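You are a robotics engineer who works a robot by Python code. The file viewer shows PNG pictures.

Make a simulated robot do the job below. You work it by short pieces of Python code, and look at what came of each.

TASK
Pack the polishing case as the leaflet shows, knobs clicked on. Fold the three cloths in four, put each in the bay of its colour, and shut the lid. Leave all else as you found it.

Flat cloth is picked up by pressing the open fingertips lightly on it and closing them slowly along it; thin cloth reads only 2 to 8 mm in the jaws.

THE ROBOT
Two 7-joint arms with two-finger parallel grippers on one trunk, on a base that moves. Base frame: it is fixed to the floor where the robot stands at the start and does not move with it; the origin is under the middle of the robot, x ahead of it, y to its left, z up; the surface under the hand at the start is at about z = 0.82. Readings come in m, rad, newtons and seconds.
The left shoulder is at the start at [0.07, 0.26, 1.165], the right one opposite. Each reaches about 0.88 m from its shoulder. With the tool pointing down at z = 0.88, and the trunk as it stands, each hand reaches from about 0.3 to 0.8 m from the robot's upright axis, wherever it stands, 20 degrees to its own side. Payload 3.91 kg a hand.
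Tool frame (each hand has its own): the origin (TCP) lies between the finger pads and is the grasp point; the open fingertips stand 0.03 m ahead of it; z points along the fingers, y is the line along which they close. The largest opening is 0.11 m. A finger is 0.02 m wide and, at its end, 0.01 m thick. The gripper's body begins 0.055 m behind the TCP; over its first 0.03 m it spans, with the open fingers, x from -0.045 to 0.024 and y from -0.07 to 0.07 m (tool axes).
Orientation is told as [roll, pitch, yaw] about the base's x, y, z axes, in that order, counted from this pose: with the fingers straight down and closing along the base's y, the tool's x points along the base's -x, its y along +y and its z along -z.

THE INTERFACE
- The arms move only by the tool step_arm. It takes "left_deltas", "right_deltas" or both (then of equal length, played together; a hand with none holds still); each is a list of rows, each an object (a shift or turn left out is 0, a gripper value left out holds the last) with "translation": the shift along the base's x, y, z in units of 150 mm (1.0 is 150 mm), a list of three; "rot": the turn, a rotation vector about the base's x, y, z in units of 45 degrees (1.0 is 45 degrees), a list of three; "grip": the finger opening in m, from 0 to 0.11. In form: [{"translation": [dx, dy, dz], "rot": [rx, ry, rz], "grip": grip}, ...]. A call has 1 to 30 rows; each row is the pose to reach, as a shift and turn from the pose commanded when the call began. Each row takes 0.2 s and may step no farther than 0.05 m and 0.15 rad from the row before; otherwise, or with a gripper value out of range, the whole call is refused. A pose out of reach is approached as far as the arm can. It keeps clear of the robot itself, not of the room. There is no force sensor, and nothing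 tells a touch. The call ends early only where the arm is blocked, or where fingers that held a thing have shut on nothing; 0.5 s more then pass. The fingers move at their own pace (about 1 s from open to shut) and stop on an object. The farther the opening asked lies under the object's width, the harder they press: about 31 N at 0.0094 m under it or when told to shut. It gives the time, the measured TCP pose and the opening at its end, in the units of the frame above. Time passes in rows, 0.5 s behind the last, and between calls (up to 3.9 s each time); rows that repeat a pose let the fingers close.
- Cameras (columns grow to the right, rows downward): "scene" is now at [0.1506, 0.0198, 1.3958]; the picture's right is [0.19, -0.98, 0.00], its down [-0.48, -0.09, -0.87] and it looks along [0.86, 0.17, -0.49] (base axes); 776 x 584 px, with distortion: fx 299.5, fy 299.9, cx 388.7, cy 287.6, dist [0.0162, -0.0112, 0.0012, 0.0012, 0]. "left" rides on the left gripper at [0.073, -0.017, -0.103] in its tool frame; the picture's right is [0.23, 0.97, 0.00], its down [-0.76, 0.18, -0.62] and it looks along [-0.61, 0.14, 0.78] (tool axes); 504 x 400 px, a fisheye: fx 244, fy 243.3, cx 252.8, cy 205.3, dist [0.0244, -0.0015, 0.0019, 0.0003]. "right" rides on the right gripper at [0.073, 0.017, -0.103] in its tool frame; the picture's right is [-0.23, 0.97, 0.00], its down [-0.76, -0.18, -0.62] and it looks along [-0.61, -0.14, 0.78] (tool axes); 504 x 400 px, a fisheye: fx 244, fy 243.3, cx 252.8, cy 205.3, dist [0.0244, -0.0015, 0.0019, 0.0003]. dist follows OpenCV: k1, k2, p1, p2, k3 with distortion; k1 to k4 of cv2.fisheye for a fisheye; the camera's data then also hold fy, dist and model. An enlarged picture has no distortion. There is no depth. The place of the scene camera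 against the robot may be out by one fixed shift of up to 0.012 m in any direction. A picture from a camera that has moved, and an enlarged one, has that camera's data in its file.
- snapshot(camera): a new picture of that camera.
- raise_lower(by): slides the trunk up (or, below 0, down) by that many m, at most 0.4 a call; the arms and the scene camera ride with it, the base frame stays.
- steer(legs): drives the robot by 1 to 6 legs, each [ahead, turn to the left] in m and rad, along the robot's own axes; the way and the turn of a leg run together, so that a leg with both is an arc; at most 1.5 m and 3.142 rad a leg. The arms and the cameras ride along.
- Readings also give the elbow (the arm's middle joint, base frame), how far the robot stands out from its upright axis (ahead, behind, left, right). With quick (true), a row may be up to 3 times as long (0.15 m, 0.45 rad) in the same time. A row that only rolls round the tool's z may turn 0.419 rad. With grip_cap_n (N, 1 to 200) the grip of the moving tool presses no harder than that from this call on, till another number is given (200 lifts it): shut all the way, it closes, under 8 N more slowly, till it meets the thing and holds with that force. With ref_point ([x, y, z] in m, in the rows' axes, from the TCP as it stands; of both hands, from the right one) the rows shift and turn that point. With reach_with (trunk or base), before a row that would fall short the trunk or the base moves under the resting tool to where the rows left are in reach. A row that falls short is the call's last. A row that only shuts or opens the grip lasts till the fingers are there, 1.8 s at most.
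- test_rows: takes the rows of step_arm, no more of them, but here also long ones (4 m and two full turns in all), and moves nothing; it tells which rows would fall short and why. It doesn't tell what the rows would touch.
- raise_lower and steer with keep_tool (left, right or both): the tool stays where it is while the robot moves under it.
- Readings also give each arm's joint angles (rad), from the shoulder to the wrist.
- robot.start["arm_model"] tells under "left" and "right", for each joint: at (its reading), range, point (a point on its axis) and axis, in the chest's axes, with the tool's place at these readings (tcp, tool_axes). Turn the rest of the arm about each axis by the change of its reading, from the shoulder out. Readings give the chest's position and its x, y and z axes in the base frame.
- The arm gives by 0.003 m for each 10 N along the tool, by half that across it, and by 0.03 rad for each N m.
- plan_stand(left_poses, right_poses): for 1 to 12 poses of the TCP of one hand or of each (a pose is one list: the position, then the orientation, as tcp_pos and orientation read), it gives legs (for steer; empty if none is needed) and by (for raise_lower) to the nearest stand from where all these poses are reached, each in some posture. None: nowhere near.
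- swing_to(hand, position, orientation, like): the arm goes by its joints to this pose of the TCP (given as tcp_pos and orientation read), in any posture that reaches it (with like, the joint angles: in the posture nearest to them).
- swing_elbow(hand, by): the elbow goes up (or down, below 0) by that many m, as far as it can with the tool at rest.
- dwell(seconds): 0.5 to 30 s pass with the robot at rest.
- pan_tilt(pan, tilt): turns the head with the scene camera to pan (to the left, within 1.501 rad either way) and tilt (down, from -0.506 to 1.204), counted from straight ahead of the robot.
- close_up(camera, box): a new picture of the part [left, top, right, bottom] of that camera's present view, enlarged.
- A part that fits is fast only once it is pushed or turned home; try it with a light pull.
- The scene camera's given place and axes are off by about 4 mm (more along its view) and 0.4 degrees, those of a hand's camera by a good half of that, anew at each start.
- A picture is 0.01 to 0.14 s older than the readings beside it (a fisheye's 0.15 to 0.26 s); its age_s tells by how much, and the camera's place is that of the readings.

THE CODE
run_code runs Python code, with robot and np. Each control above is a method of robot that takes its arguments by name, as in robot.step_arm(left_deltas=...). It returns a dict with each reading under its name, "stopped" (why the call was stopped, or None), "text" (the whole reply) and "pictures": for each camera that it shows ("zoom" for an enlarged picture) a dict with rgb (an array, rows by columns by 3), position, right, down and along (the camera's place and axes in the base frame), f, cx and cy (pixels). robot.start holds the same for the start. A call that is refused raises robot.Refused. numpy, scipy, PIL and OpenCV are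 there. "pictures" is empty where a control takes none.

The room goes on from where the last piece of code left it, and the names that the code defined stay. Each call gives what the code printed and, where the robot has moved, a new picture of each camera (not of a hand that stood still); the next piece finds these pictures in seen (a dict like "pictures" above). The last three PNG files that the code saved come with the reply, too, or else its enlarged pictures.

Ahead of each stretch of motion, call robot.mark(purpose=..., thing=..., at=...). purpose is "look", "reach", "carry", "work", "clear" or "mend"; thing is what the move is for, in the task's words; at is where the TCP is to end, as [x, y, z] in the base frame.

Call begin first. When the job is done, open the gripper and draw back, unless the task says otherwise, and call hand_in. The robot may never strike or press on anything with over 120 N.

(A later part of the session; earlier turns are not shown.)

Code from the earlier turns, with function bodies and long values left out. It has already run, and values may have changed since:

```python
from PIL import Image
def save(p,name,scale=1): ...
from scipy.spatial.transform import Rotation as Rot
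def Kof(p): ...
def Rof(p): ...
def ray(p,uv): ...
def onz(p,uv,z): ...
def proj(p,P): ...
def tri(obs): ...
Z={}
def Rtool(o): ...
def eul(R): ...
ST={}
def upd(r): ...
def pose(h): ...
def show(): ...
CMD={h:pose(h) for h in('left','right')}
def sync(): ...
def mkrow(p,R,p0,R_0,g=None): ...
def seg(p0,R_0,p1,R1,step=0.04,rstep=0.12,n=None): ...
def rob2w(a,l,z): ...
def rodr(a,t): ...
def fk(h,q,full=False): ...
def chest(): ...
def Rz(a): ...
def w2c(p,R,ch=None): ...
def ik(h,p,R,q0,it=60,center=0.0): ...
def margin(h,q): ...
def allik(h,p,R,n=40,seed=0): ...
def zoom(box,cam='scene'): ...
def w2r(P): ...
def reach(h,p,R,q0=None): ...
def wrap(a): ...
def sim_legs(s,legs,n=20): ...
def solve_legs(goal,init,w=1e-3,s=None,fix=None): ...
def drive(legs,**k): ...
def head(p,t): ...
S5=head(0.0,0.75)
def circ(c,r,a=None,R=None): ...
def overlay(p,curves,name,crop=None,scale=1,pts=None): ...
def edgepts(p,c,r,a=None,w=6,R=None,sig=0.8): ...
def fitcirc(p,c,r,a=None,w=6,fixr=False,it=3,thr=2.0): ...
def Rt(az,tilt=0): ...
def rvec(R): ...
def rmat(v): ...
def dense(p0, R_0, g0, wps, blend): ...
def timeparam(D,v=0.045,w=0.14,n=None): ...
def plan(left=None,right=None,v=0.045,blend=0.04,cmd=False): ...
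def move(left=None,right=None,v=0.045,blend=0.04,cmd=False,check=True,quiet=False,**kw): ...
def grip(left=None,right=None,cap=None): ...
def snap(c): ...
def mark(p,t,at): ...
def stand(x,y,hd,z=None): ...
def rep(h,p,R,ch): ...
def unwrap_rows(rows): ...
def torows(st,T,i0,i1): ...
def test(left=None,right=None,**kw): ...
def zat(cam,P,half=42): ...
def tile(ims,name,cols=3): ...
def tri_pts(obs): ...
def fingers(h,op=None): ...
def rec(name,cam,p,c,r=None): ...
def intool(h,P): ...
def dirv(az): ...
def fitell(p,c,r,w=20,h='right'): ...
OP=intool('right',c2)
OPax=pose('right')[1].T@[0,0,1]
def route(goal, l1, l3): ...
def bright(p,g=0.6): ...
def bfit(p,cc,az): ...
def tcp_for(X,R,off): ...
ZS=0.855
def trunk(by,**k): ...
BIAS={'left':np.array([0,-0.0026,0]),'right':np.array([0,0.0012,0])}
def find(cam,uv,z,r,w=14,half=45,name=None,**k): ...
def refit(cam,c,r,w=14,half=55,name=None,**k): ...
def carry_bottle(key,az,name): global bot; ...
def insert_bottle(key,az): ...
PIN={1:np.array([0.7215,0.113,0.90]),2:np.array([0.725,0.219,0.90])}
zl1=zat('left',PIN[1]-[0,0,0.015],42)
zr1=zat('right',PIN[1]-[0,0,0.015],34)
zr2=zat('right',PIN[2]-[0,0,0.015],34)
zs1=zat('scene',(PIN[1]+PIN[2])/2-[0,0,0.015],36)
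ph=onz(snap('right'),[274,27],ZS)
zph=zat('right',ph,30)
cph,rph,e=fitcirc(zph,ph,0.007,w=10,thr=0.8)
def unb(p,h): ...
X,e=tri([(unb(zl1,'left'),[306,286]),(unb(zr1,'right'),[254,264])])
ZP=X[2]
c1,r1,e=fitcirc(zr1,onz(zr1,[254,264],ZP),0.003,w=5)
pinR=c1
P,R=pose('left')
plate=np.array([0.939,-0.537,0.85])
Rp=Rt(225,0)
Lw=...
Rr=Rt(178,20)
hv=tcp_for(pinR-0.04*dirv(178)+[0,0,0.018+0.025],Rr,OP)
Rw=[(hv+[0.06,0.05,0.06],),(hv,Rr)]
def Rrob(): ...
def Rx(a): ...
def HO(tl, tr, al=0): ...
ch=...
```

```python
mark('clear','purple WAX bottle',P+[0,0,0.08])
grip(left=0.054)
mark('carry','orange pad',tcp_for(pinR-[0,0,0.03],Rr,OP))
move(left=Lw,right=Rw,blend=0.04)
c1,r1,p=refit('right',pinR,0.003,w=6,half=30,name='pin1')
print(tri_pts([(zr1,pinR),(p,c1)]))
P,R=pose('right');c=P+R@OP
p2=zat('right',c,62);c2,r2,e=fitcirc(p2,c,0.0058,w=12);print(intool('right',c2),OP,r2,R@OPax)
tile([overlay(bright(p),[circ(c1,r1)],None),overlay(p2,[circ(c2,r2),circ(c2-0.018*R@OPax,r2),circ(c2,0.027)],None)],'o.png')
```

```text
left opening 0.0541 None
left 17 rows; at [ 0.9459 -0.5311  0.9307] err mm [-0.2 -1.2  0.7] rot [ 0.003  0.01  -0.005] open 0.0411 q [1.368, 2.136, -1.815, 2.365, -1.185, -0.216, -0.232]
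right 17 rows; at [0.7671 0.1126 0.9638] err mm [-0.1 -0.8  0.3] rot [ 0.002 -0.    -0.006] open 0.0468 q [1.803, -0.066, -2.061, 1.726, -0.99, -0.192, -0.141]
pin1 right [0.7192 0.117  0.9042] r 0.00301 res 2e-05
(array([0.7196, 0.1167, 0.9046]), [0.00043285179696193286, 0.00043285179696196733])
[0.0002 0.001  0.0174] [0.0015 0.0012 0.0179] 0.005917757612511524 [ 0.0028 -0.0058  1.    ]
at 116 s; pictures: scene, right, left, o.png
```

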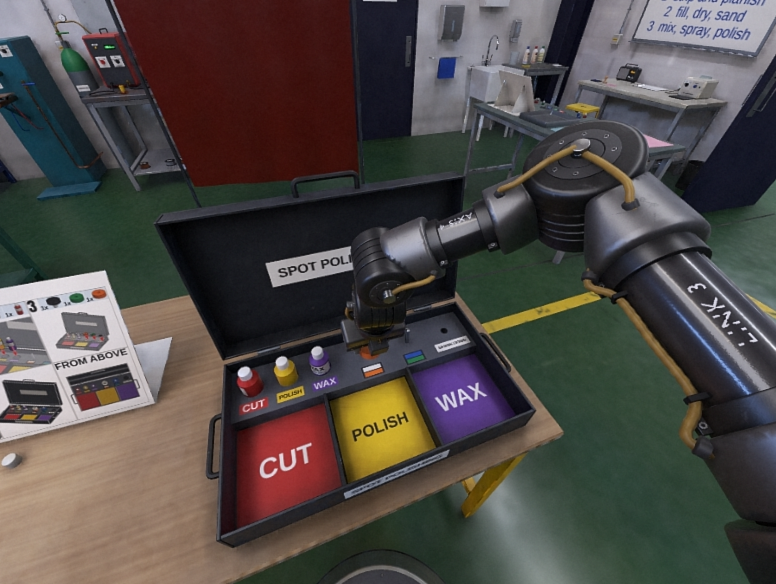

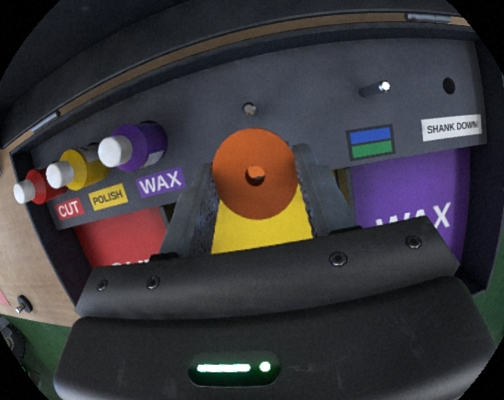

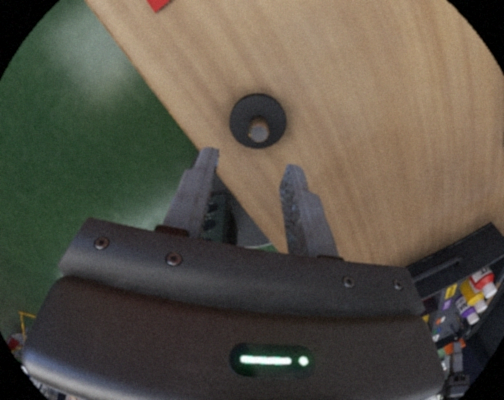

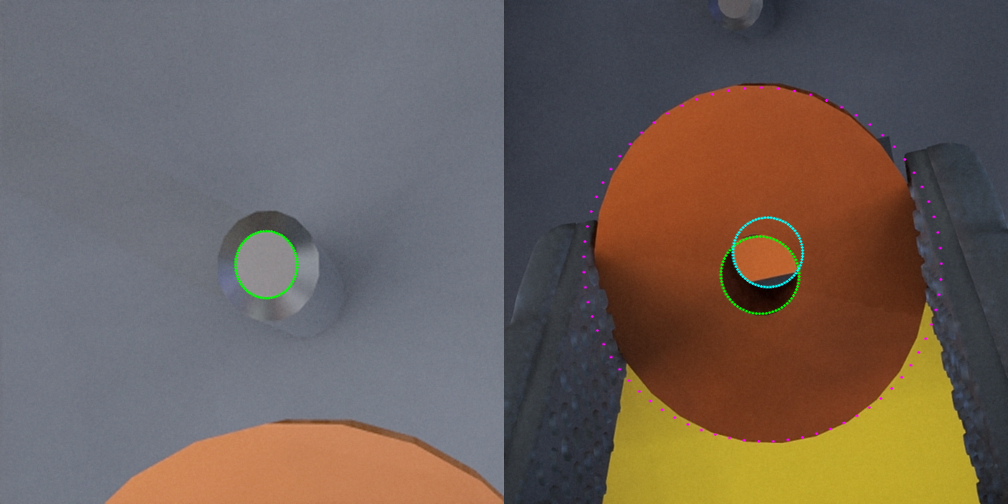

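```python
ZP=0.9044
def put_pad(h,pin,off,ax,zbot):
    # off: top-of-hole centre in tool, ax: pad axis in tool
    P,R=pose(h);b=off-0.018*ax
    move(**{h:[(tcp_for(pin+[0,0,0.016],R,b),R),(tcp_for(pin+[0,0,0.005],R,b),R,None,0.01)]},v=0.025,blend=0.008)
    P,R1=pose(h);d=pin-(P+R1@b);print('pin - hole bottom mm',d*1000)
    move(**{h:[(P+[d[0],d[1],-0.002],R1),(P+[d[0],d[1],d[2]-0.007],R1)]},v=0.007,blend=0.001)
    P,R1=pose(h);c=P+R1@off
    p2=zat(h,c,62);c2,r2,e=fitcirc(p2,c,0.0058,w=10);sl=intool(h,c2)-off;print('shift in hand mm',sl*1000,r2,'pin-hole',(pin-(P+R1@b))*1000)
    overlay(p2,[circ(c,0.006),circ(c,0.027),circ(pin,0.003)],'o.png')
    assert np.linalg.norm(sl)<0.001 and abs(P[2]-CMD[h][0][2])<0.0015
    move(**{h:[(P+[0,0,zbot+0.001-(P+R1@b)[2]],R1)]},v=0.015)
OP=intool('right',c2)
put_pad('right',np.r_[c1[:2],ZP],OP,OPax,ZS)
Z['t']=zat('scene',c1-[0,0,0.03],45)
```

```text
right 4 rows; at [0.7255 0.1157 0.9434] err mm [ 0.2  0.2 -0.3] rot [-0.     0.     0.009] open 0.0468 q [1.744, -0.101, -2.093, 1.522, -0.939, -0.136, -0.291]
pin - hole bottom mm [-0.213  -0.1076 -4.7293]
right 2 rows; at [0.7252 0.1159 0.9314] err mm [-0.1  0.3 -0.3] rot [ 0.    -0.    -0.002] open 0.0467 q [1.719, -0.106, -2.105, 1.506, -0.929, -0.152, -0.302]
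shift in hand mm [-0.7057 -0.237  -0.2573] 0.006006010929306454 pin-hole [ 0.0842 -0.3198  7.2707]
right 4 rows; at [0.7253 0.1157 0.8904] err mm [ 0.1 -0.2  0.1] rot [ 0.     0.002 -0.   ] open 0.0467 q [1.637, -0.122, -2.145, 1.447, -0.885, -0.199, -0.34]
at 119 s; pictures: scene, right, o.png
```

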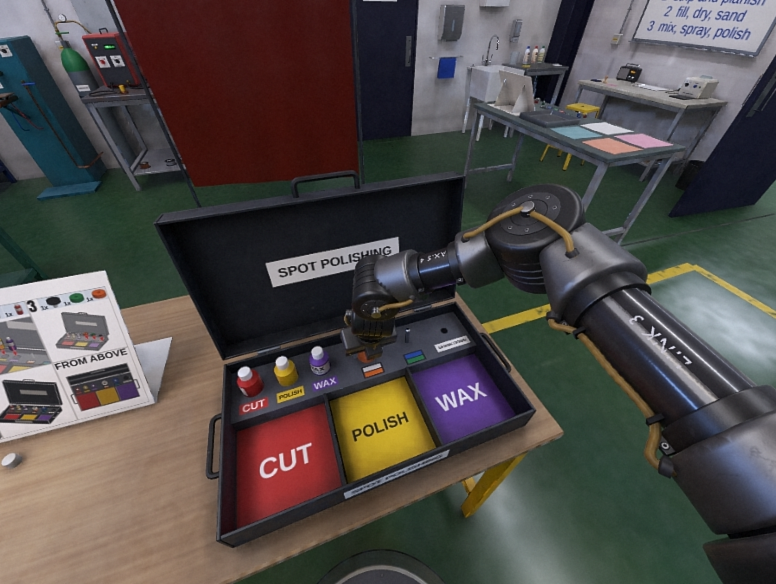

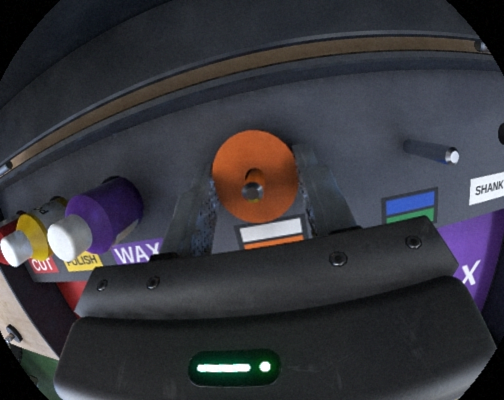

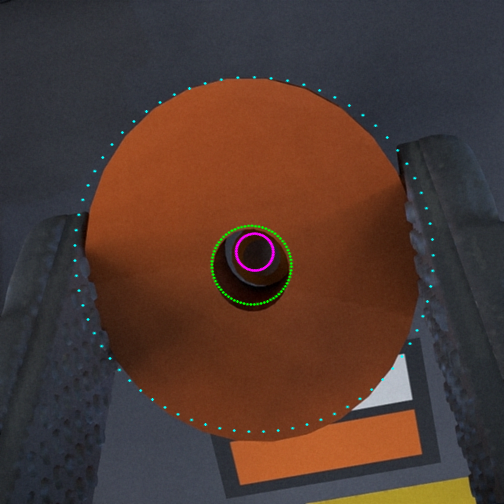

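```python
LP=snap('left')
c=onz(LP,[258,120],0.833);pp=zat('left',c,42)
cd,rd,e=fitcirc(pp,c,0.025,w=14,a=np.radians(np.linspace(225+60,225+300,50)));print(cd,rd,e)
print(tri([(unb(LP,'left'),[258,130]),(S5,[693,496])]))
tile([overlay(bright(pp),[circ(cd,rd)],None,scale=1.5)],'o.png')
```

```text
[ 0.9396 -0.5331  0.833 ] 0.02466490269179326 4.114069461704471e-05
Traceback (most recent call last):
  File "code53", line 4, in <module>
    print(tri([(unb(LP,'left'),[258,130]),(S5,[693,496])]))
          ~~~^^^^^^^^^^^^^^^^^^^^^^^^^^^^^^^^^^^^^^^^^^^^^
  File "code2", line 26, in tri
    v=ray(p,uv)[0];o=np.array(p['position']);M=np.eye(3)-np.outer(v,v);A+=M;b+=M@o;L.append((M,o))
      ~~~^^^^^^
  File "code2", line 8, in ray
    m=p.get('model'); d=p.get('dist')
      ^^^^^
AttributeError: 'NoneType' object has no attribute 'get'
at 119 s; pictures: 270_zoom.png
```

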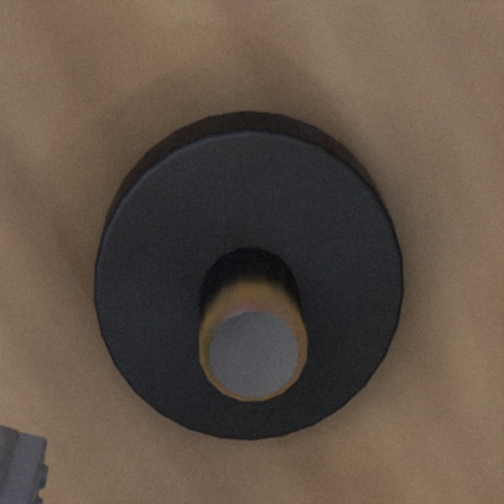

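```python
cd,rd,e=fitcirc(pp,onz(pp,proj(pp,cd),0.831),0.025,w=6,a=np.radians(np.linspace(225+60,225+300,50)));print(cd,rd)
zs=min(np.arange(0.84,0.87,0.0005),key=lambda z:np.linalg.norm(onz(pp,[253,354],z)[:2]-cd[:2]));print('shank top',zs,onz(pp,[253,354],zs),np.linalg.norm(onz(pp,[199,345],zs-0.002)-onz(pp,[307,345],zs-0.002)))
zb=min(np.arange(0.81,0.83,0.0005),key=lambda z:abs(np.linalg.norm(onz(pp,[250,112],z)[:2]-cd[:2])-rd));print('bottom',zb)
Rp=Rt(225,0);tg=np.r_[(cd-Rp@BIAS['left'])[:2],0.864]
P,R=pose('right')
mark('clear','orange pad',P+[0.01,0,0.08])
grip(right=0.066)
mark('reach','backing plate',tg)
move(left=[(tg+[0,0,0.03],Rp),(tg,Rp,None,0.02)],right=[(P+[0.003,0,0.06],),(P+[0.03,0.05,0.11],)],blend=0.02)
p2=zat('left',cd,75);c2,r2,e=fitcirc(p2,cd,0.025,w=14,a=np.radians(np.linspace(225+100,225+260,40)),fixr=True);print(c2,intool('left',c2),e)
tile([overlay(bright(p2),[circ(c2,r2),circ(np.r_[c2[:2],zs],0.006)]+fingers('left'),None,scale=1.5)],'o.png')
```

```text
[ 0.9399 -0.5324  0.831 ] 0.02485379418532498
shank top 0.8554999999999983 [ 0.9399 -0.5325  0.8555] 0.015860095625234782
bottom 0.819999999999999
right opening 0.0657 None
left 4 rows; at [ 0.938  -0.53    0.8643] err mm [-0.1  0.6  0.3] rot [ 0.001 -0.001  0.004] open 0.0411 q [1.436, 2.023, -2.11, 2.231, -0.988, -0.333, -0.305]
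right 4 rows; at [0.7553 0.1657 1.0008] err mm [ 0.  -0.   0.4] rot [0. 0. 0.] open 0.0657 q [1.881, 0.063, -2.054, 1.749, -0.977, -0.113, -0.253]
[ 0.9399 -0.5317  0.831 ] [-0.0001 -0.0025  0.0333] 0.0001460348516198074
at 122 s; pictures: scene, right, left, o.png
```

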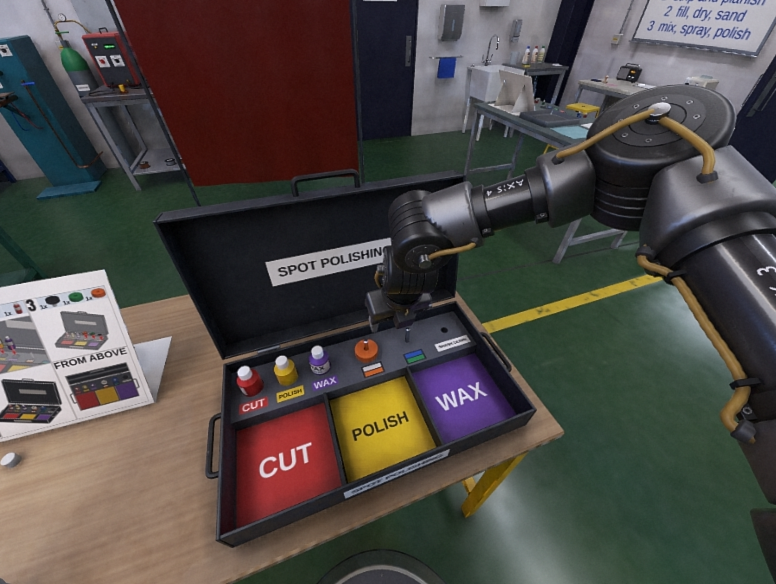

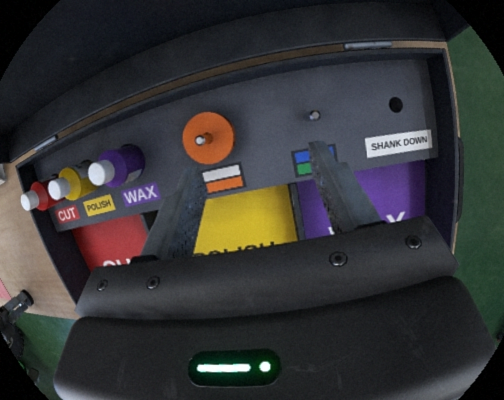

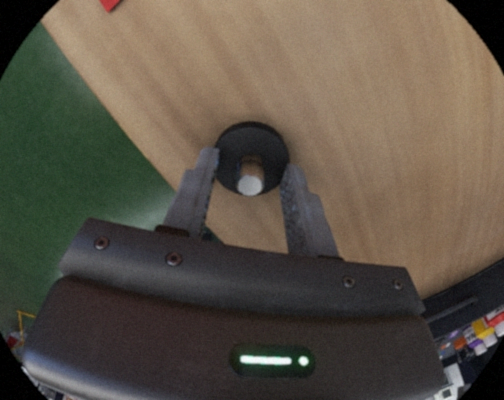

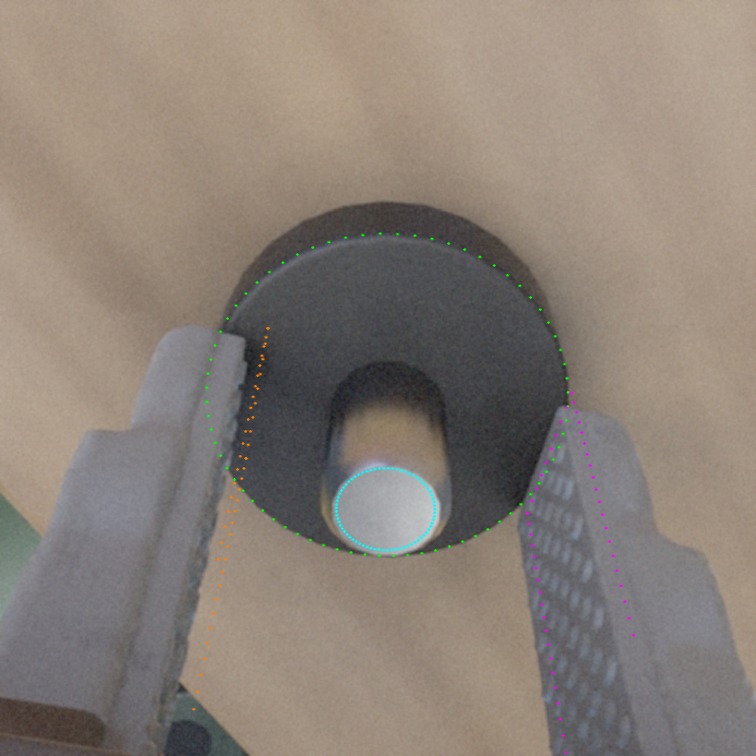

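```python
RL,RR=HO(0,20,0);fw=Rrob()@[1,0,0];lf=Rrob()@[0,1,0]
Cs=rob2w(0.49,0.0,1.08)   # shank-side face centre
pL=Cs-RL@[0,0,0.0333]; pR=Cs-0.030*lf-0.0075*fw
P,R=pose('left')
Lw=[(P+[-0.005,0.005,0.045],),(np.array([0.80,-0.41,0.935]),Rt(190,0)),(np.array([0.775,-0.2,1.02]),Rrob()@Rx(-35)@Rt(5,0)),(pL,RL)]
Rw=[(pR-0.12*lf+[0,0,-0.02],Rrob()@Rx(45)@Rt(8,20)),(pR-0.05*lf,RR,0.075)]
print(test(Lw,Rw,blend=0.05))
grip(left=0.0)
PL=intool('left',np.r_[c2[:2],0.831]);print(PL)
mark('carry','backing plate (hand-over to turn it shank down)',pL)
move(Lw,Rw,blend=0.05)
```

```text
(19, 'every row is in reach')
left opening 0.0146 None
[-0.0002 -0.0025  0.033 ]
left 19 rows; at [0.7907 0.0945 1.0803] err mm [-0.3 -0.3  0.3] rot [-0.008  0.003  0.007] open 0.0146 q [1.035, 0.735, -1.33, 1.902, -0.197, 0.4, -0.452]
right 19 rows; at [0.8406 0.1979 1.0799] err mm [ 0.2  0.8 -0.1] rot [0.003 0.    0.002] open 0.0747 q [1.225, 0.899, -1.798, 2.138, 0.302, 0.031, -0.447]
at 128 s; pictures: scene, right, left
```

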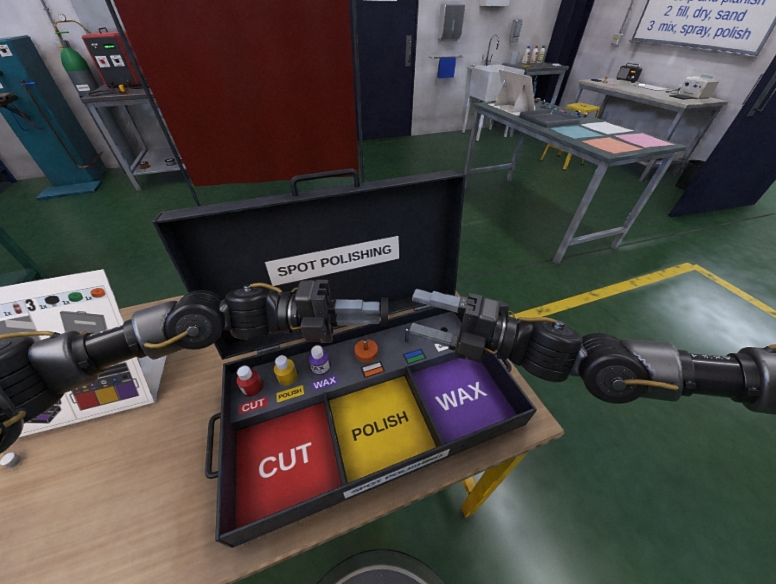

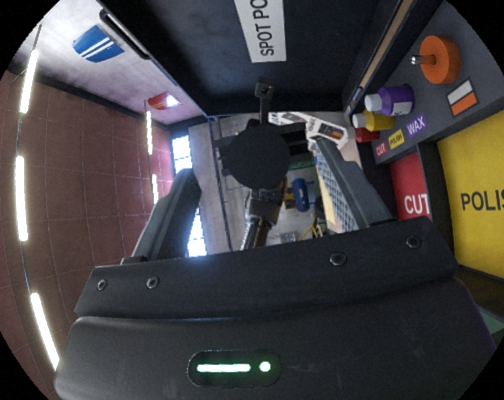

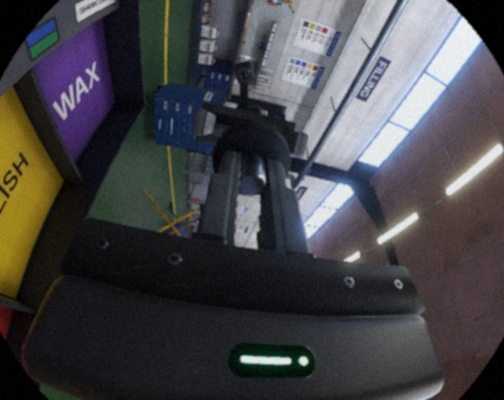

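```python
P,R=pose('left');Cf=P+R@(PL-BIAS['left']+[0,0,0.011]);Cs_=P+R@(PL-BIAS['left'])
pr_=unb(zat('right',Cf,55),'right');ps=zat('scene',Cf,36);pl_=zat('left',Cs_,60)
tile([overlay(bright(pr_),[circ(Cf,0.025,R=R)],None),overlay(bright(unb(pl_,'left')),[circ(Cs_,0.025,R=R),circ(Cs_-0.0245*R[:,2],0.0062,R=R)],None),overlay(bright(ps),[],None)],'o.png')
```

```text
at 128 s; pictures: none, as the robot has not moved
```

View /workdir/runs/start0/o.png

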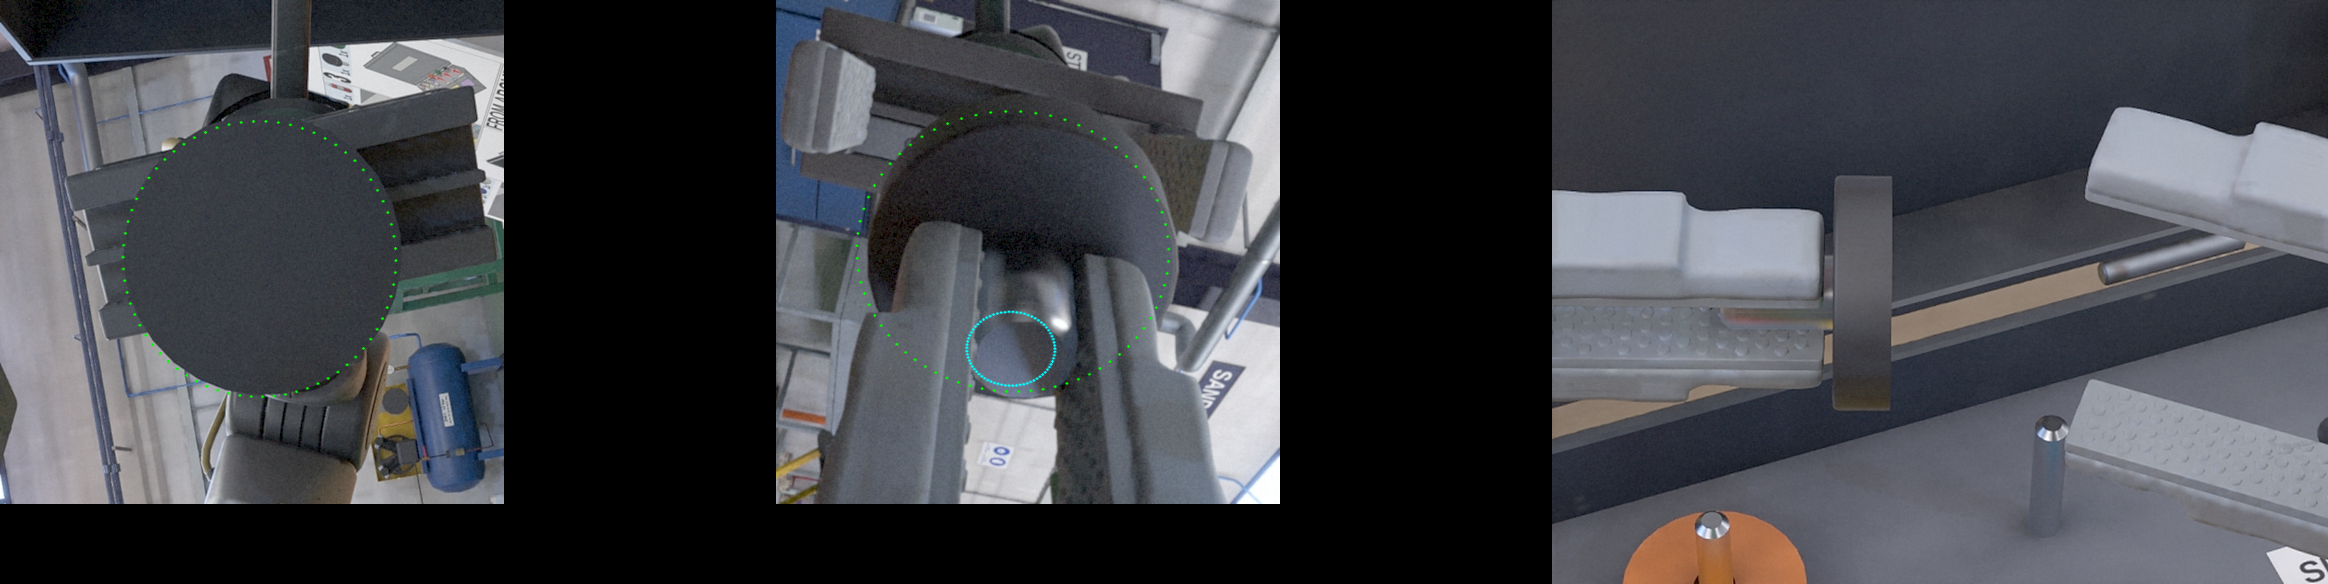

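```python
ax=-pose('left')[1][:,2]   # toward the shank
pR=Cs_-0.030*ax-0.0075*fw+[0,0,0.0005]
mark('reach','backing plate (rim, right hand)',pR)
move(right=[(pR,RR)],v=0.02)
grip(right=0.0)
ps=zat('scene',Cf,36)
assert 0.044<ST['right_opening']<0.052
grip(left=0.04)
P,R=pose('right');PLR=intool('right',Cf);PLax=R.T@(-ax);print(PLR,PLax)
pr_=zat('right',Cf,60);ps2=zat('scene',Cf,36)
tile([overlay(bright(pr_),[circ(Cf+R@BIAS['right'],0.025,R=pose('left')[1])],None),overlay(bright(ps),[],None),overlay(bright(ps2),[],None)],'o.png')
```

```text
right 4 rows; at [0.8205 0.1501 1.0805] err mm [-0.5 -0.1  0.2] rot [0.003 0.    0.002] open 0.0747 q [1.216, 0.761, -1.787, 2.124, 0.311, -0.091, -0.461]
right opening 0.0484 None
left opening 0.0396 None
[ 0.0005 -0.0001  0.0204] [ 0.3504  0.0032 -0.9366]
at 131 s; pictures: scene, right, left
```

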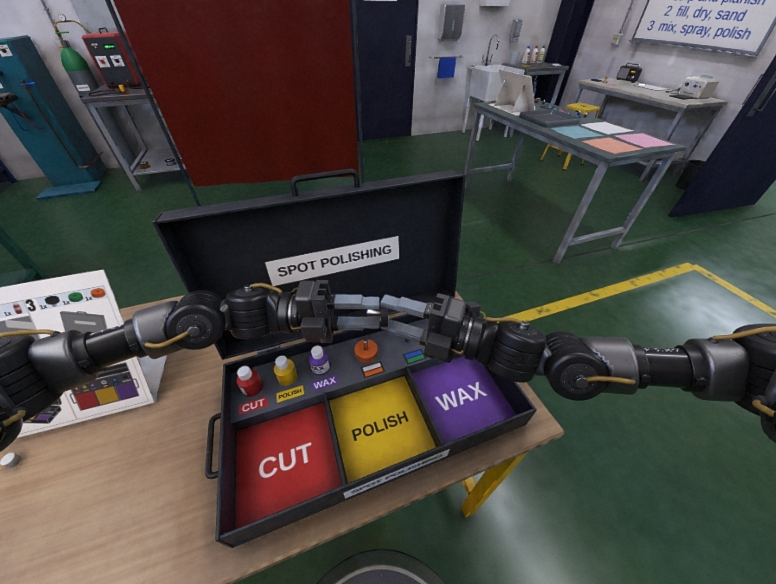

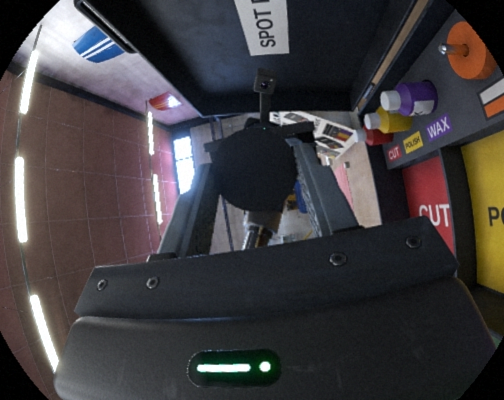

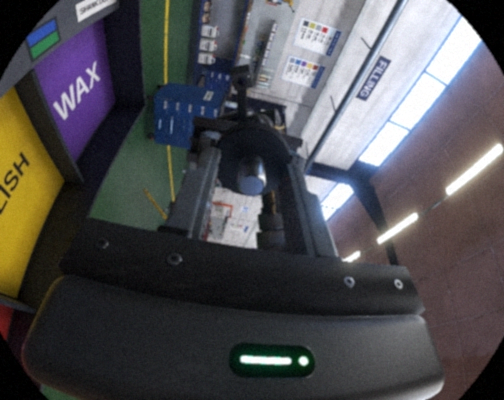

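View /workdir/runs/start0/o.png

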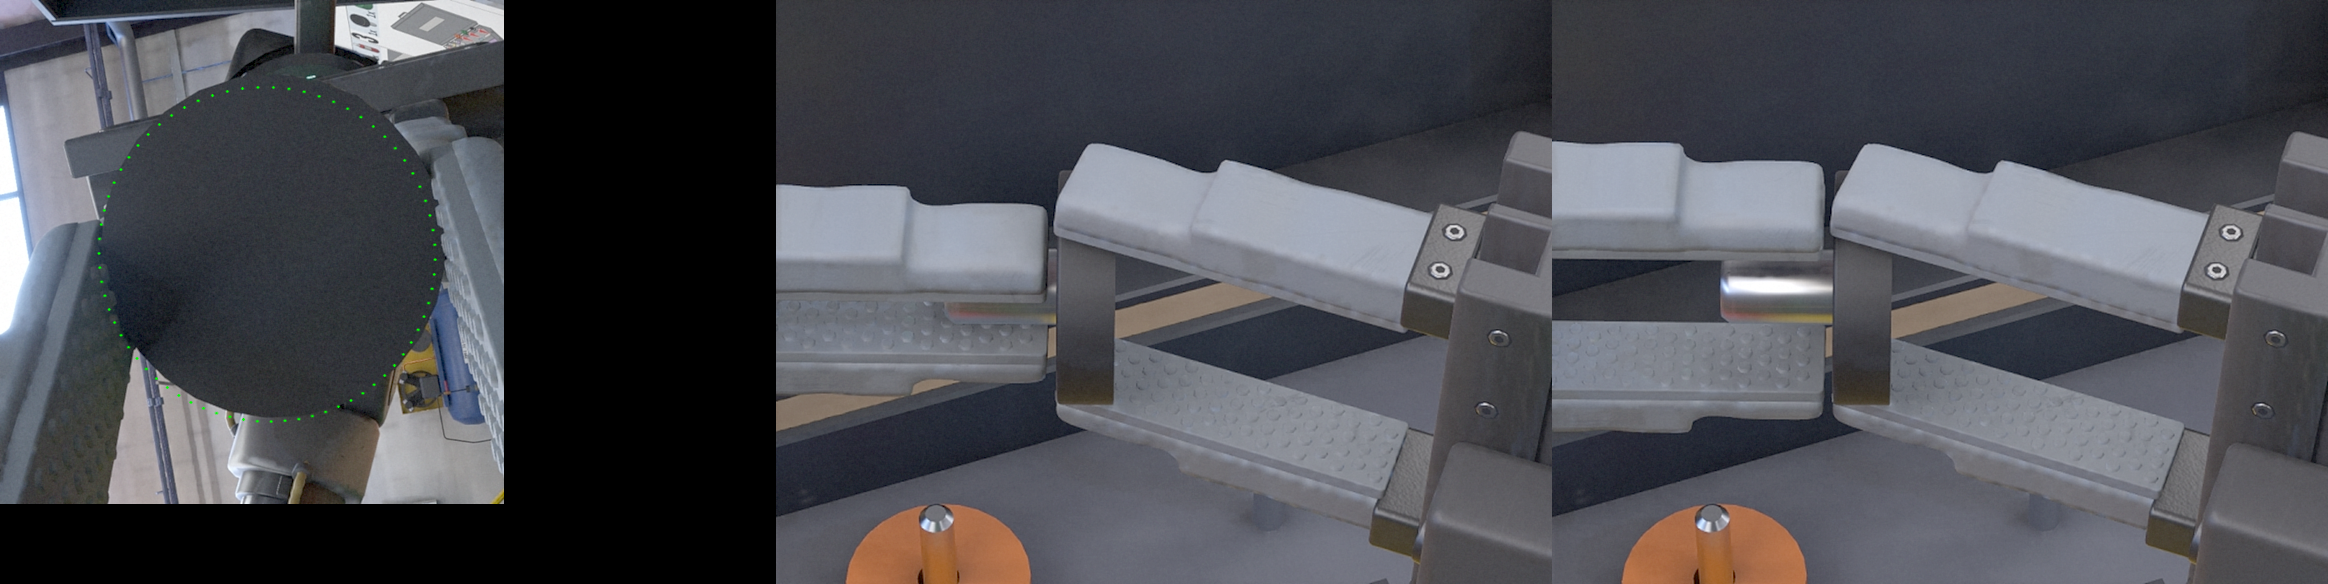

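```python
phole=np.array([0.7263,0.3277,ZS])
Rp=Rt(218,20);tip=PLR-0.0355*PLax
hv=tcp_for(phole+[0.05,-0.005,0.03],Rp,tip)
P,R=pose('left');Pr,Rr_=pose('right')
Lw=[(P+0.06*lf,),(rob2w(0.47,0.22,1.06),Rrob()@Rt(-8,20),0.075)]
Rw=[(Pr-0.04*lf,),(hv+[0.01,-0.02,0.07],Rt(200,20)),(hv,Rp)]
print(test(Lw,Rw,blend=0.03))
mark('carry','backing plate',tcp_for(phole-[0,0,0.023],Rp,tip))
move(Lw,Rw,blend=0.03)
c1,r1,p=refit('right',phole,0.0093,w=12,half=34,thr=0.8,name='phole');print(tri_pts([(zph,cph),(p,c1)]))
P,R=pose('right');c=P+R@PLR
p2=zat('right',c,62);c2,r2,e=fitcirc(p2,c+R@[0.001,0.001,0],0.025,w=12,thr=0.8);print(intool('right',c2),PLR,r2,e,R@PLax)
ps=zat('scene',c-[0,0,0.02],36)
tile([overlay(bright(p),[circ(c1,r1)],None),overlay(bright(p2),[circ(c2,r2)],None),overlay(bright(ps),[],None)],'o2.png')
```

```text
(17, 'every row is in reach')
left 17 rows; at [ 0.7401 -0.0865  1.0598] err mm [ 0.4 -0.7 -0.2] rot [ 0.007 -0.002 -0.001] open 0.0736 q [1.941, 0.639, -1.847, 2.334, -1.312, -0.173, -0.033]
right 17 rows; at [0.7821 0.3266 0.9403] err mm [ 0.3 -0.6  0.8] rot [0.003 0.004 0.   ] open 0.0484 q [1.772, 0.497, -2.196, 1.676, -0.679, 0.075, -1.431]
phole right [0.7251 0.3271 0.855 ] r 0.00933 res 5e-05
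(array([0.7249, 0.3277, 0.852 ]), [0.0005077488106177859, 0.0005077488106179164])
[0.002  0.0008 0.0206] [ 0.0005 -0.0001  0.0204] 0.025266603787371267 5.270800480137311e-05 [-0.0046 -0.0055  1.    ]
at 135 s; pictures: scene, right, left
```

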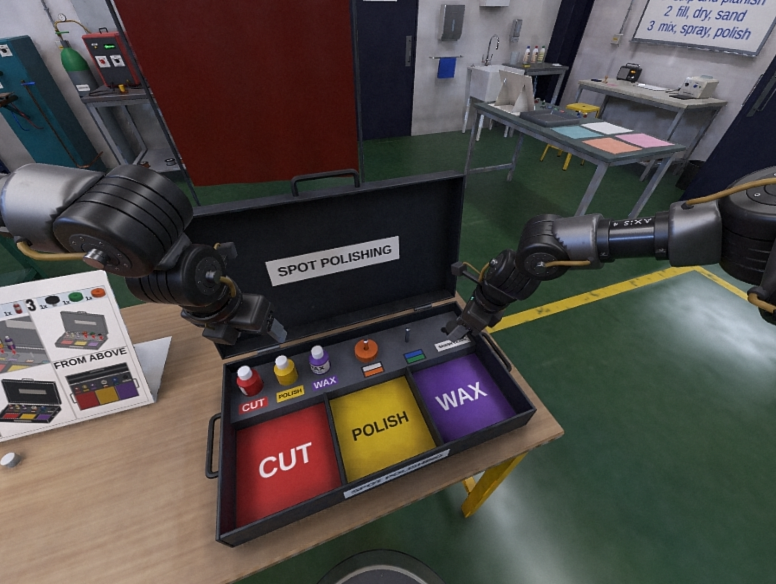

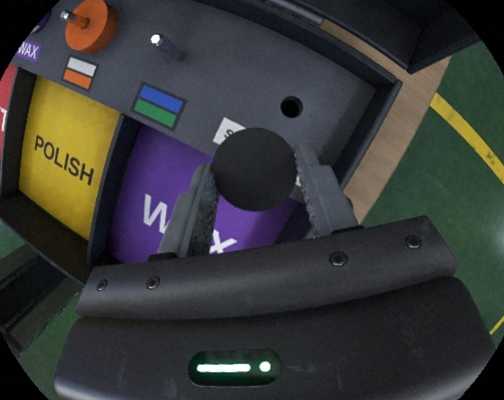

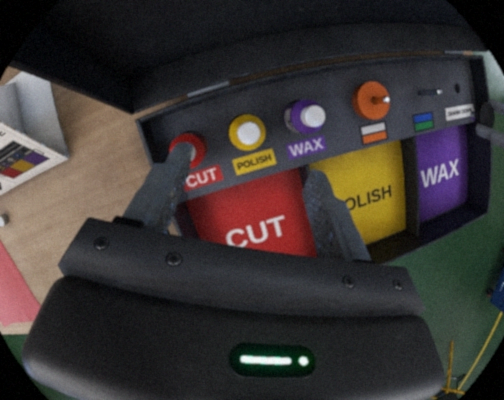

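```python
RH8=snap('right')
print('wall foot',onz(RH8,[[376,100],[333,170]],ZS),'wall top',onz(RH8,[[394,86],[345,185]],0.89))
im=overlay(bright(RH8),[],None,crop=(200,40,440,230),scale=3)
tile([np.array(Image.open('o2.png')),im],'o.png',1)
```

```text
wall foot [[0.6826 0.3882 0.855 ]
 [0.7559 0.3834 0.855 ]] wall top [[0.6759 0.3842 0.89  ]
 [0.7596 0.3863 0.89  ]]
at 135 s; pictures: none, as the robot has not moved
```

View /workdir/runs/start0/o.png

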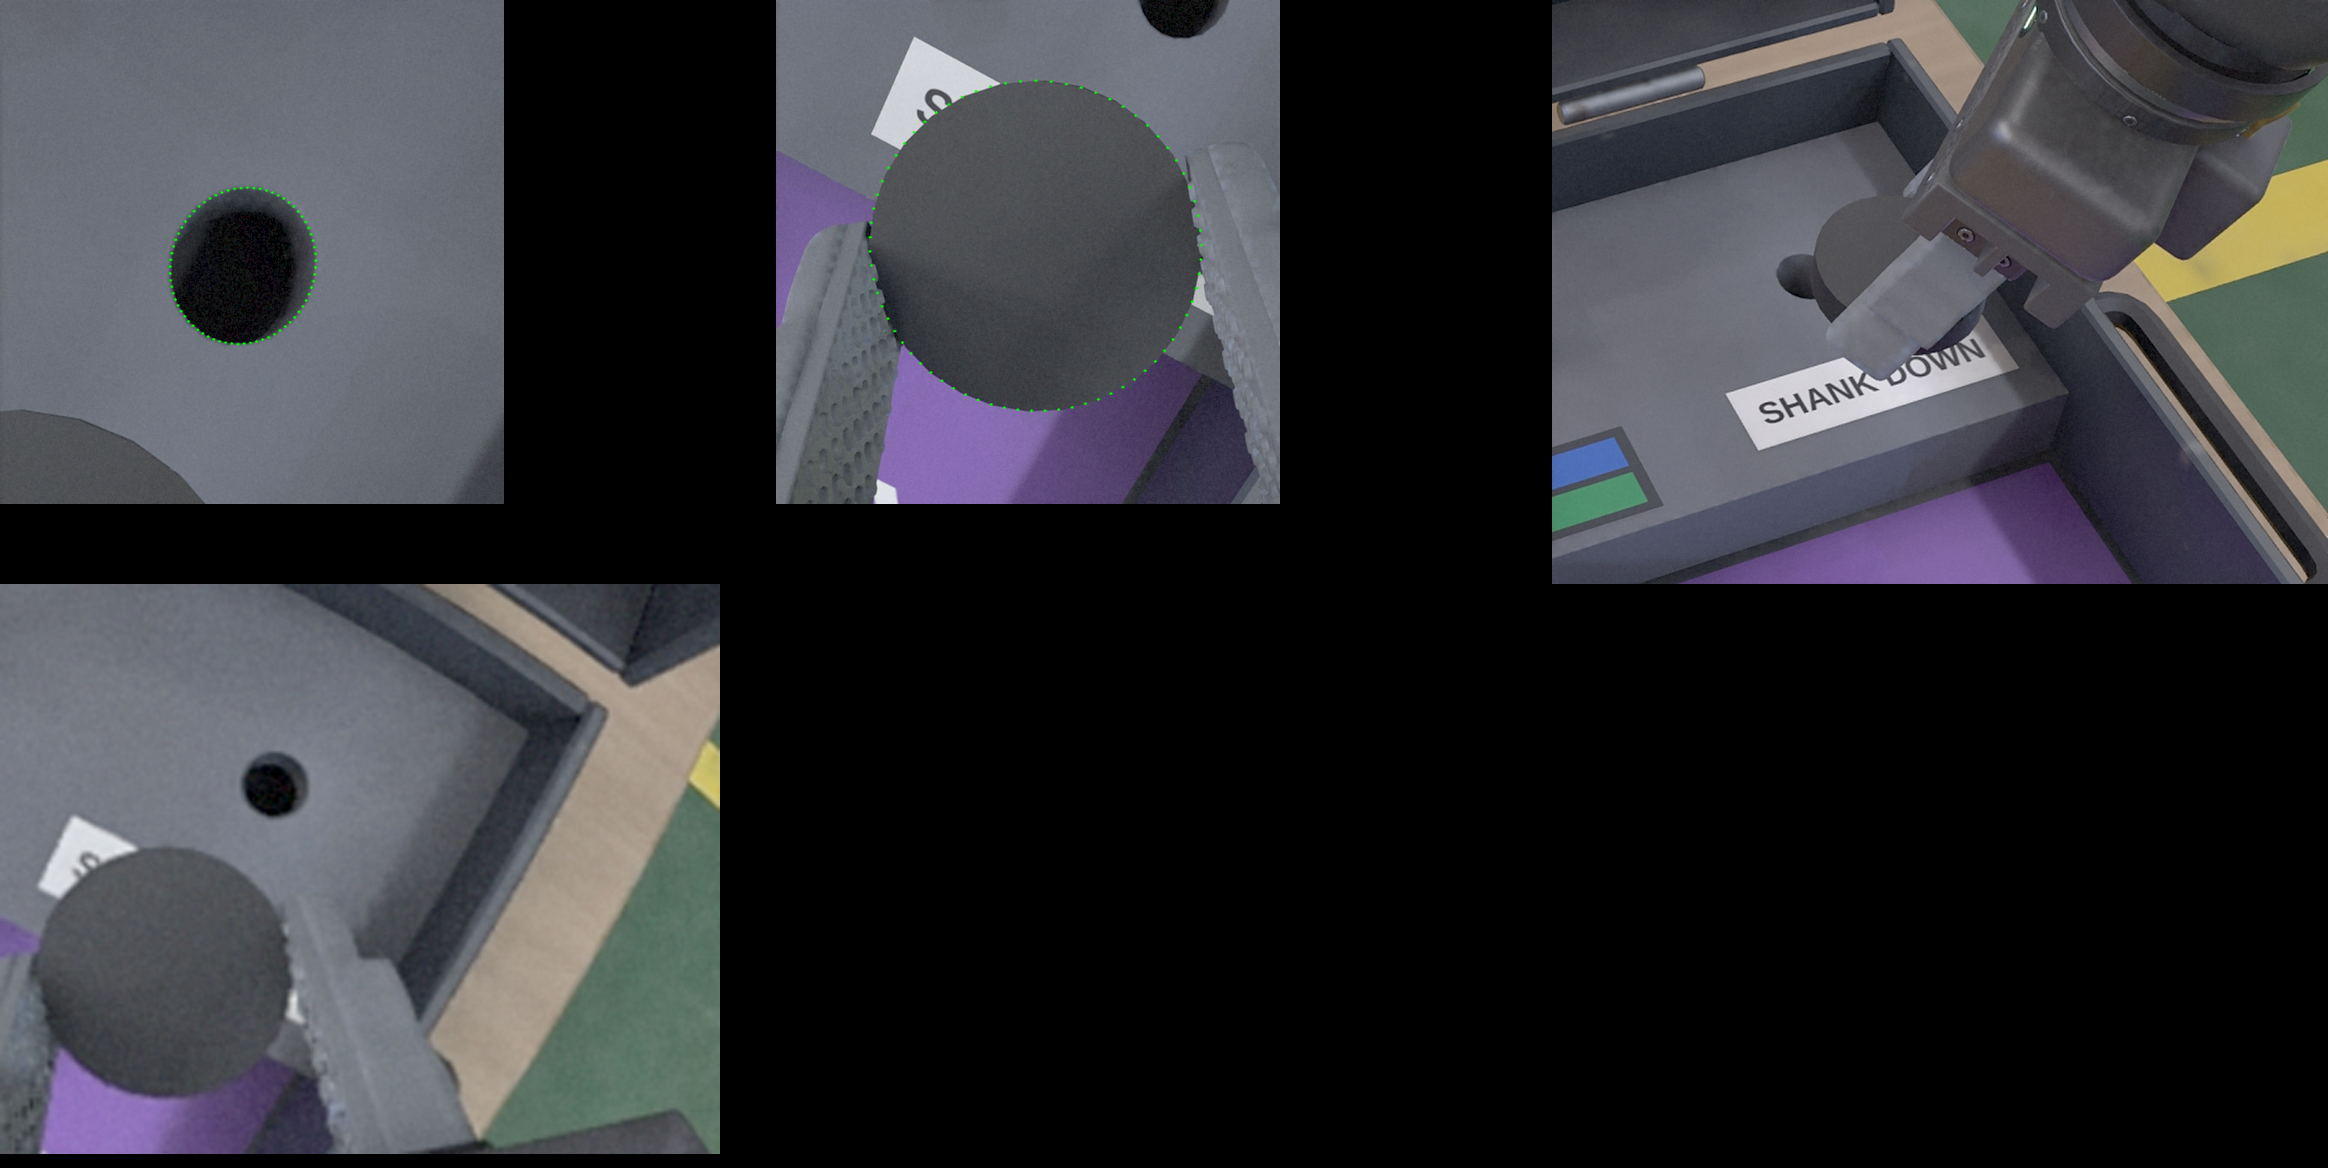

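```python
P,R=pose('right');PLR=intool('right',c2);tip=PLR-0.0355*PLax
ph=np.array([0.7250,0.3273,ZS])
move(right=[(tcp_for(ph+[0,0,0.018],R,tip),R),(tcp_for(ph+[0,0,0.005],R,tip),R,None,0.01)],v=0.025,blend=0.008)
P,R1=pose('right');d=ph-(P+R1@tip);print('hole - tip mm',d*1000)
move(right=[(P+[d[0],d[1],-0.002],R1),(P+[d[0],d[1],d[2]-0.006],R1)],v=0.007,blend=0.001)
P,R1=pose('right');c=P+R1@PLR
p2=zat('right',c,62);c2,r2,e=fitcirc(p2,c,0.025,w=8,thr=0.8);sl=intool('right',c2)-PLR;print(sl*1000,r2,(ph-(P+R1@tip))*1000)
assert np.linalg.norm(sl)<0.0012 and abs(P[2]-CMD['right'][0][2])<0.0012
move(right=[(P+[0,0,ZS-0.0225-(P+R1@tip)[2]],R1)],v=0.01)
Z['t']=zat('scene',ph,36)
```

```text
right 5 rows; at [0.7313 0.3321 0.9135] err mm [-1.1  0.1 -0.7] rot [-0.004 -0.003 -0.002] open 0.0484 q [1.686, 0.386, -2.196, 1.408, -0.653, 0.183, -1.506]
hole - tip mm [ 0.9829  0.0547 -4.3122]
right 2 rows; at [0.7331 0.3325 0.9035] err mm [0.8 0.3 0.3] rot [0. 0. 0.] open 0.0484 q [1.667, 0.386, -2.199, 1.401, -0.642, 0.173, -1.515]
[ 0.0445 -0.0014  0.0163] 0.025264507187047272 [-0.8171 -0.3453  5.6878]
right 2 rows; at [0.733  0.3327 0.8878] err mm [-0.1  0.2  1.1] rot [ 0.001  0.001 -0.002] open 0.0484 q [1.635, 0.377, -2.203, 1.375, -0.625, 0.164, -1.529]
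at 138 s; pictures: scene, right, 315_zoom.png, 319_zoom.png
```

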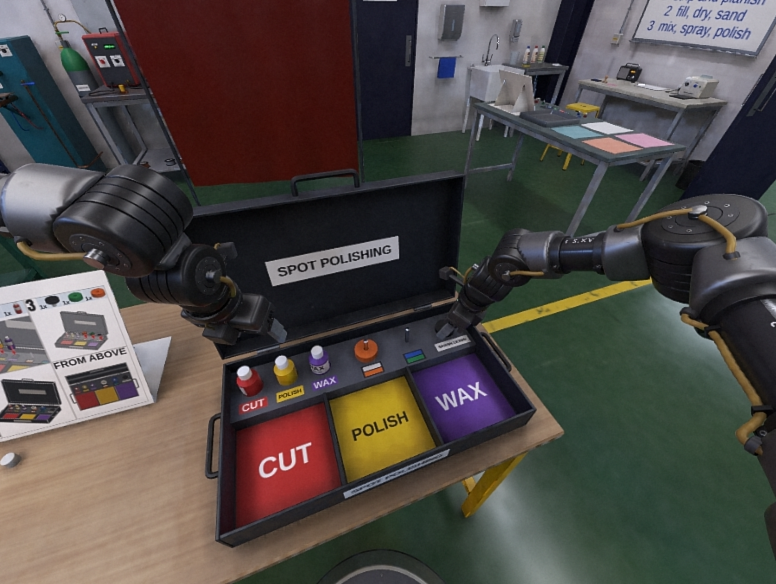

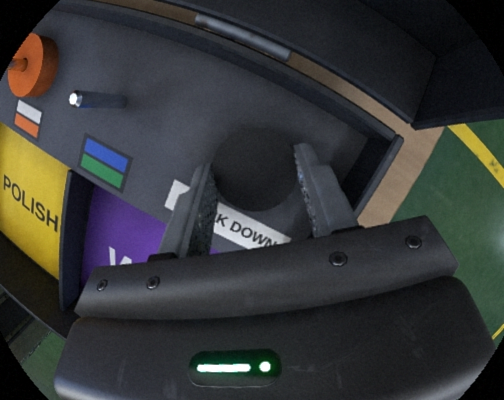

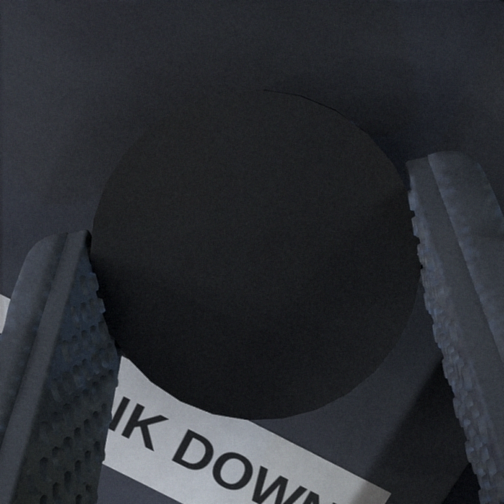

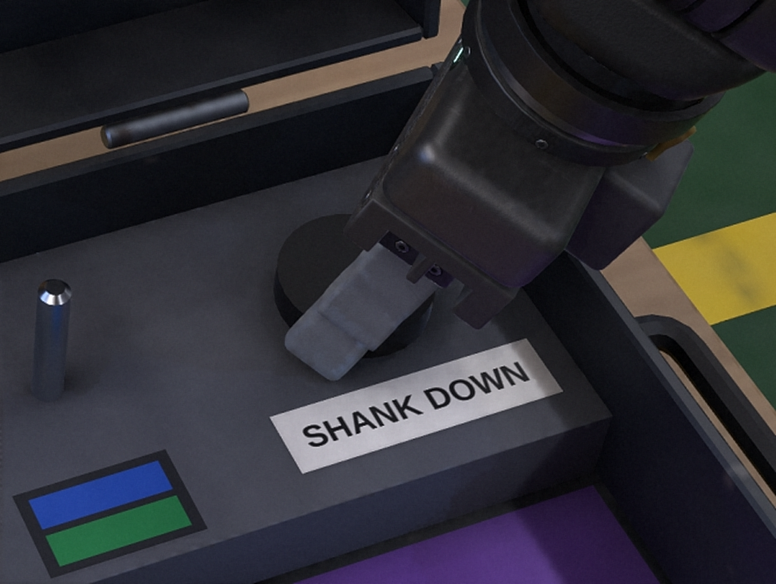

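```python
P,R=pose('right')
cp=rob2w(0.48,-0.15,1.03)
mark('clear','backing plate',cp)
grip(right=0.062)
move(right=[(P+[0.003,0,0.07],),(cp,Rrob()@Rt(5,20),0.078)],blend=0.03)
A2=(1.10,-0.95,184)
legs=route(A2,-0.2,0.42);print(legs);print(sim_legs(ST['robot x, y, heading'],legs,4).round(2))
Z['t']=zat('scene',[0.72,0.1,0.86],100)
```

```text
right opening 0.0621 None
right 10 rows; at [0.8688 0.2595 1.0297] err mm [-0.1 -1.5 -0.3] rot [-0.001  0.004  0.002] open 0.0783 q [1.984, 0.347, -2.047, 2.222, -1.131, -0.229, 0.15]
[[-0.2, 1.9072737163842632], [0.7108160263984905, 0.0], [0.42, -1.4538678926615536]]
[[ 1.31 -0.06  3.23]
 [ 1.35 -0.05  3.71]
 [ 1.39 -0.01  4.19]
 [ 1.4   0.03  4.67]
 [ 1.39 -0.14  4.67]
 [ 1.39 -0.32  4.67]
 [ 1.38 -0.5   4.67]
 [ 1.37 -0.68  4.67]
 [ 1.34 -0.78  4.3 ]
 [ 1.29 -0.86  3.94]
 [ 1.2  -0.92  3.57]
 [ 1.1  -0.95  3.21]]
at 141 s; pictures: scene, right, 325_zoom.png
```

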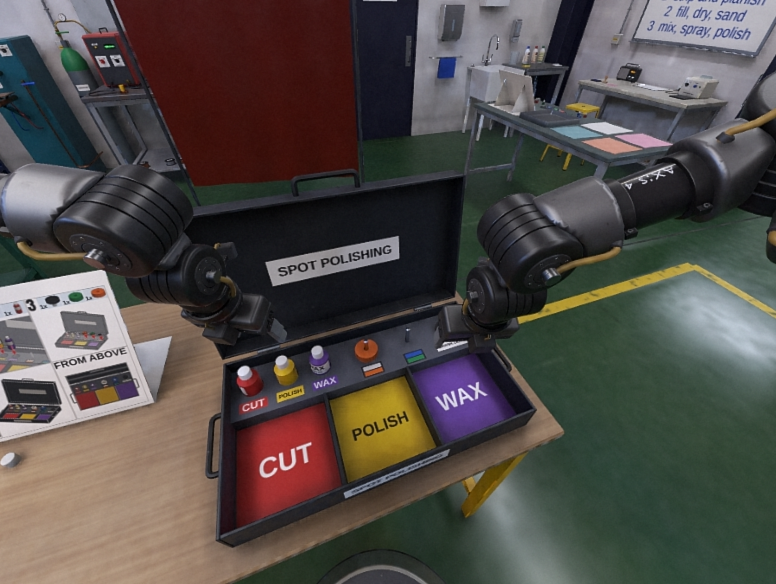

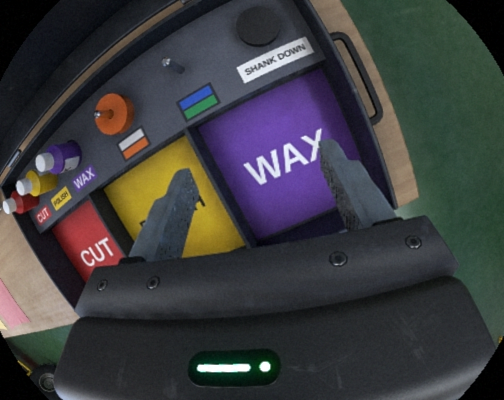

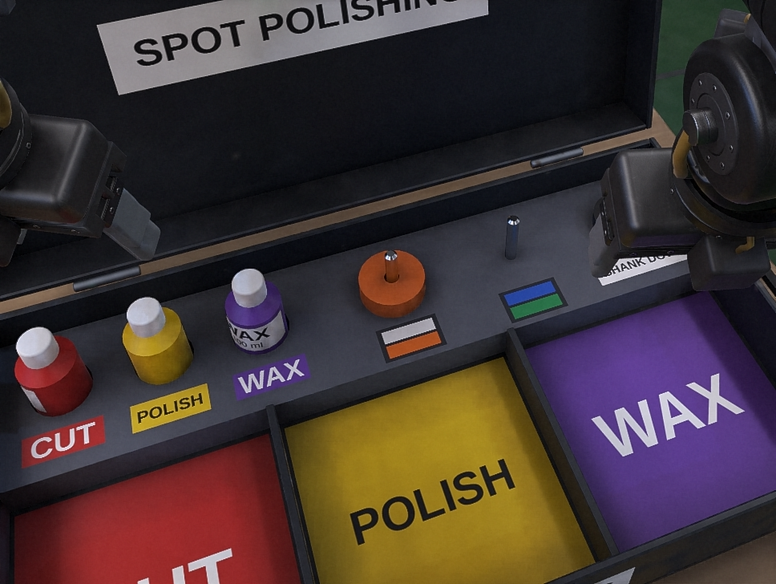

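```python
mark('reach','green pad and white pad',[0.61,-0.84,1.03])
drive(legs)
```

```text
left [0.6628, -1.2213, 1.0597] [0.0, 0.346, -0.054] 0.0736 [1.941, 0.63, -1.845, 2.33, -1.319, -0.166, -0.028] [0.776, -1.452, 1.364]
right [0.6208, -0.8548, 1.0291] [0.0, 0.344, 0.169] 0.0783 [1.984, 0.346, -2.046, 2.217, -1.134, -0.216, 0.152] [0.672, -0.636, 1.389]
base [1.1134, -0.9646, -3.061] chest [1.1104, -0.9635, 1.2552] t 153.9 stopped None
['cut short: leg 1, 3']
at 154 s; pictures: scene, right, left
```

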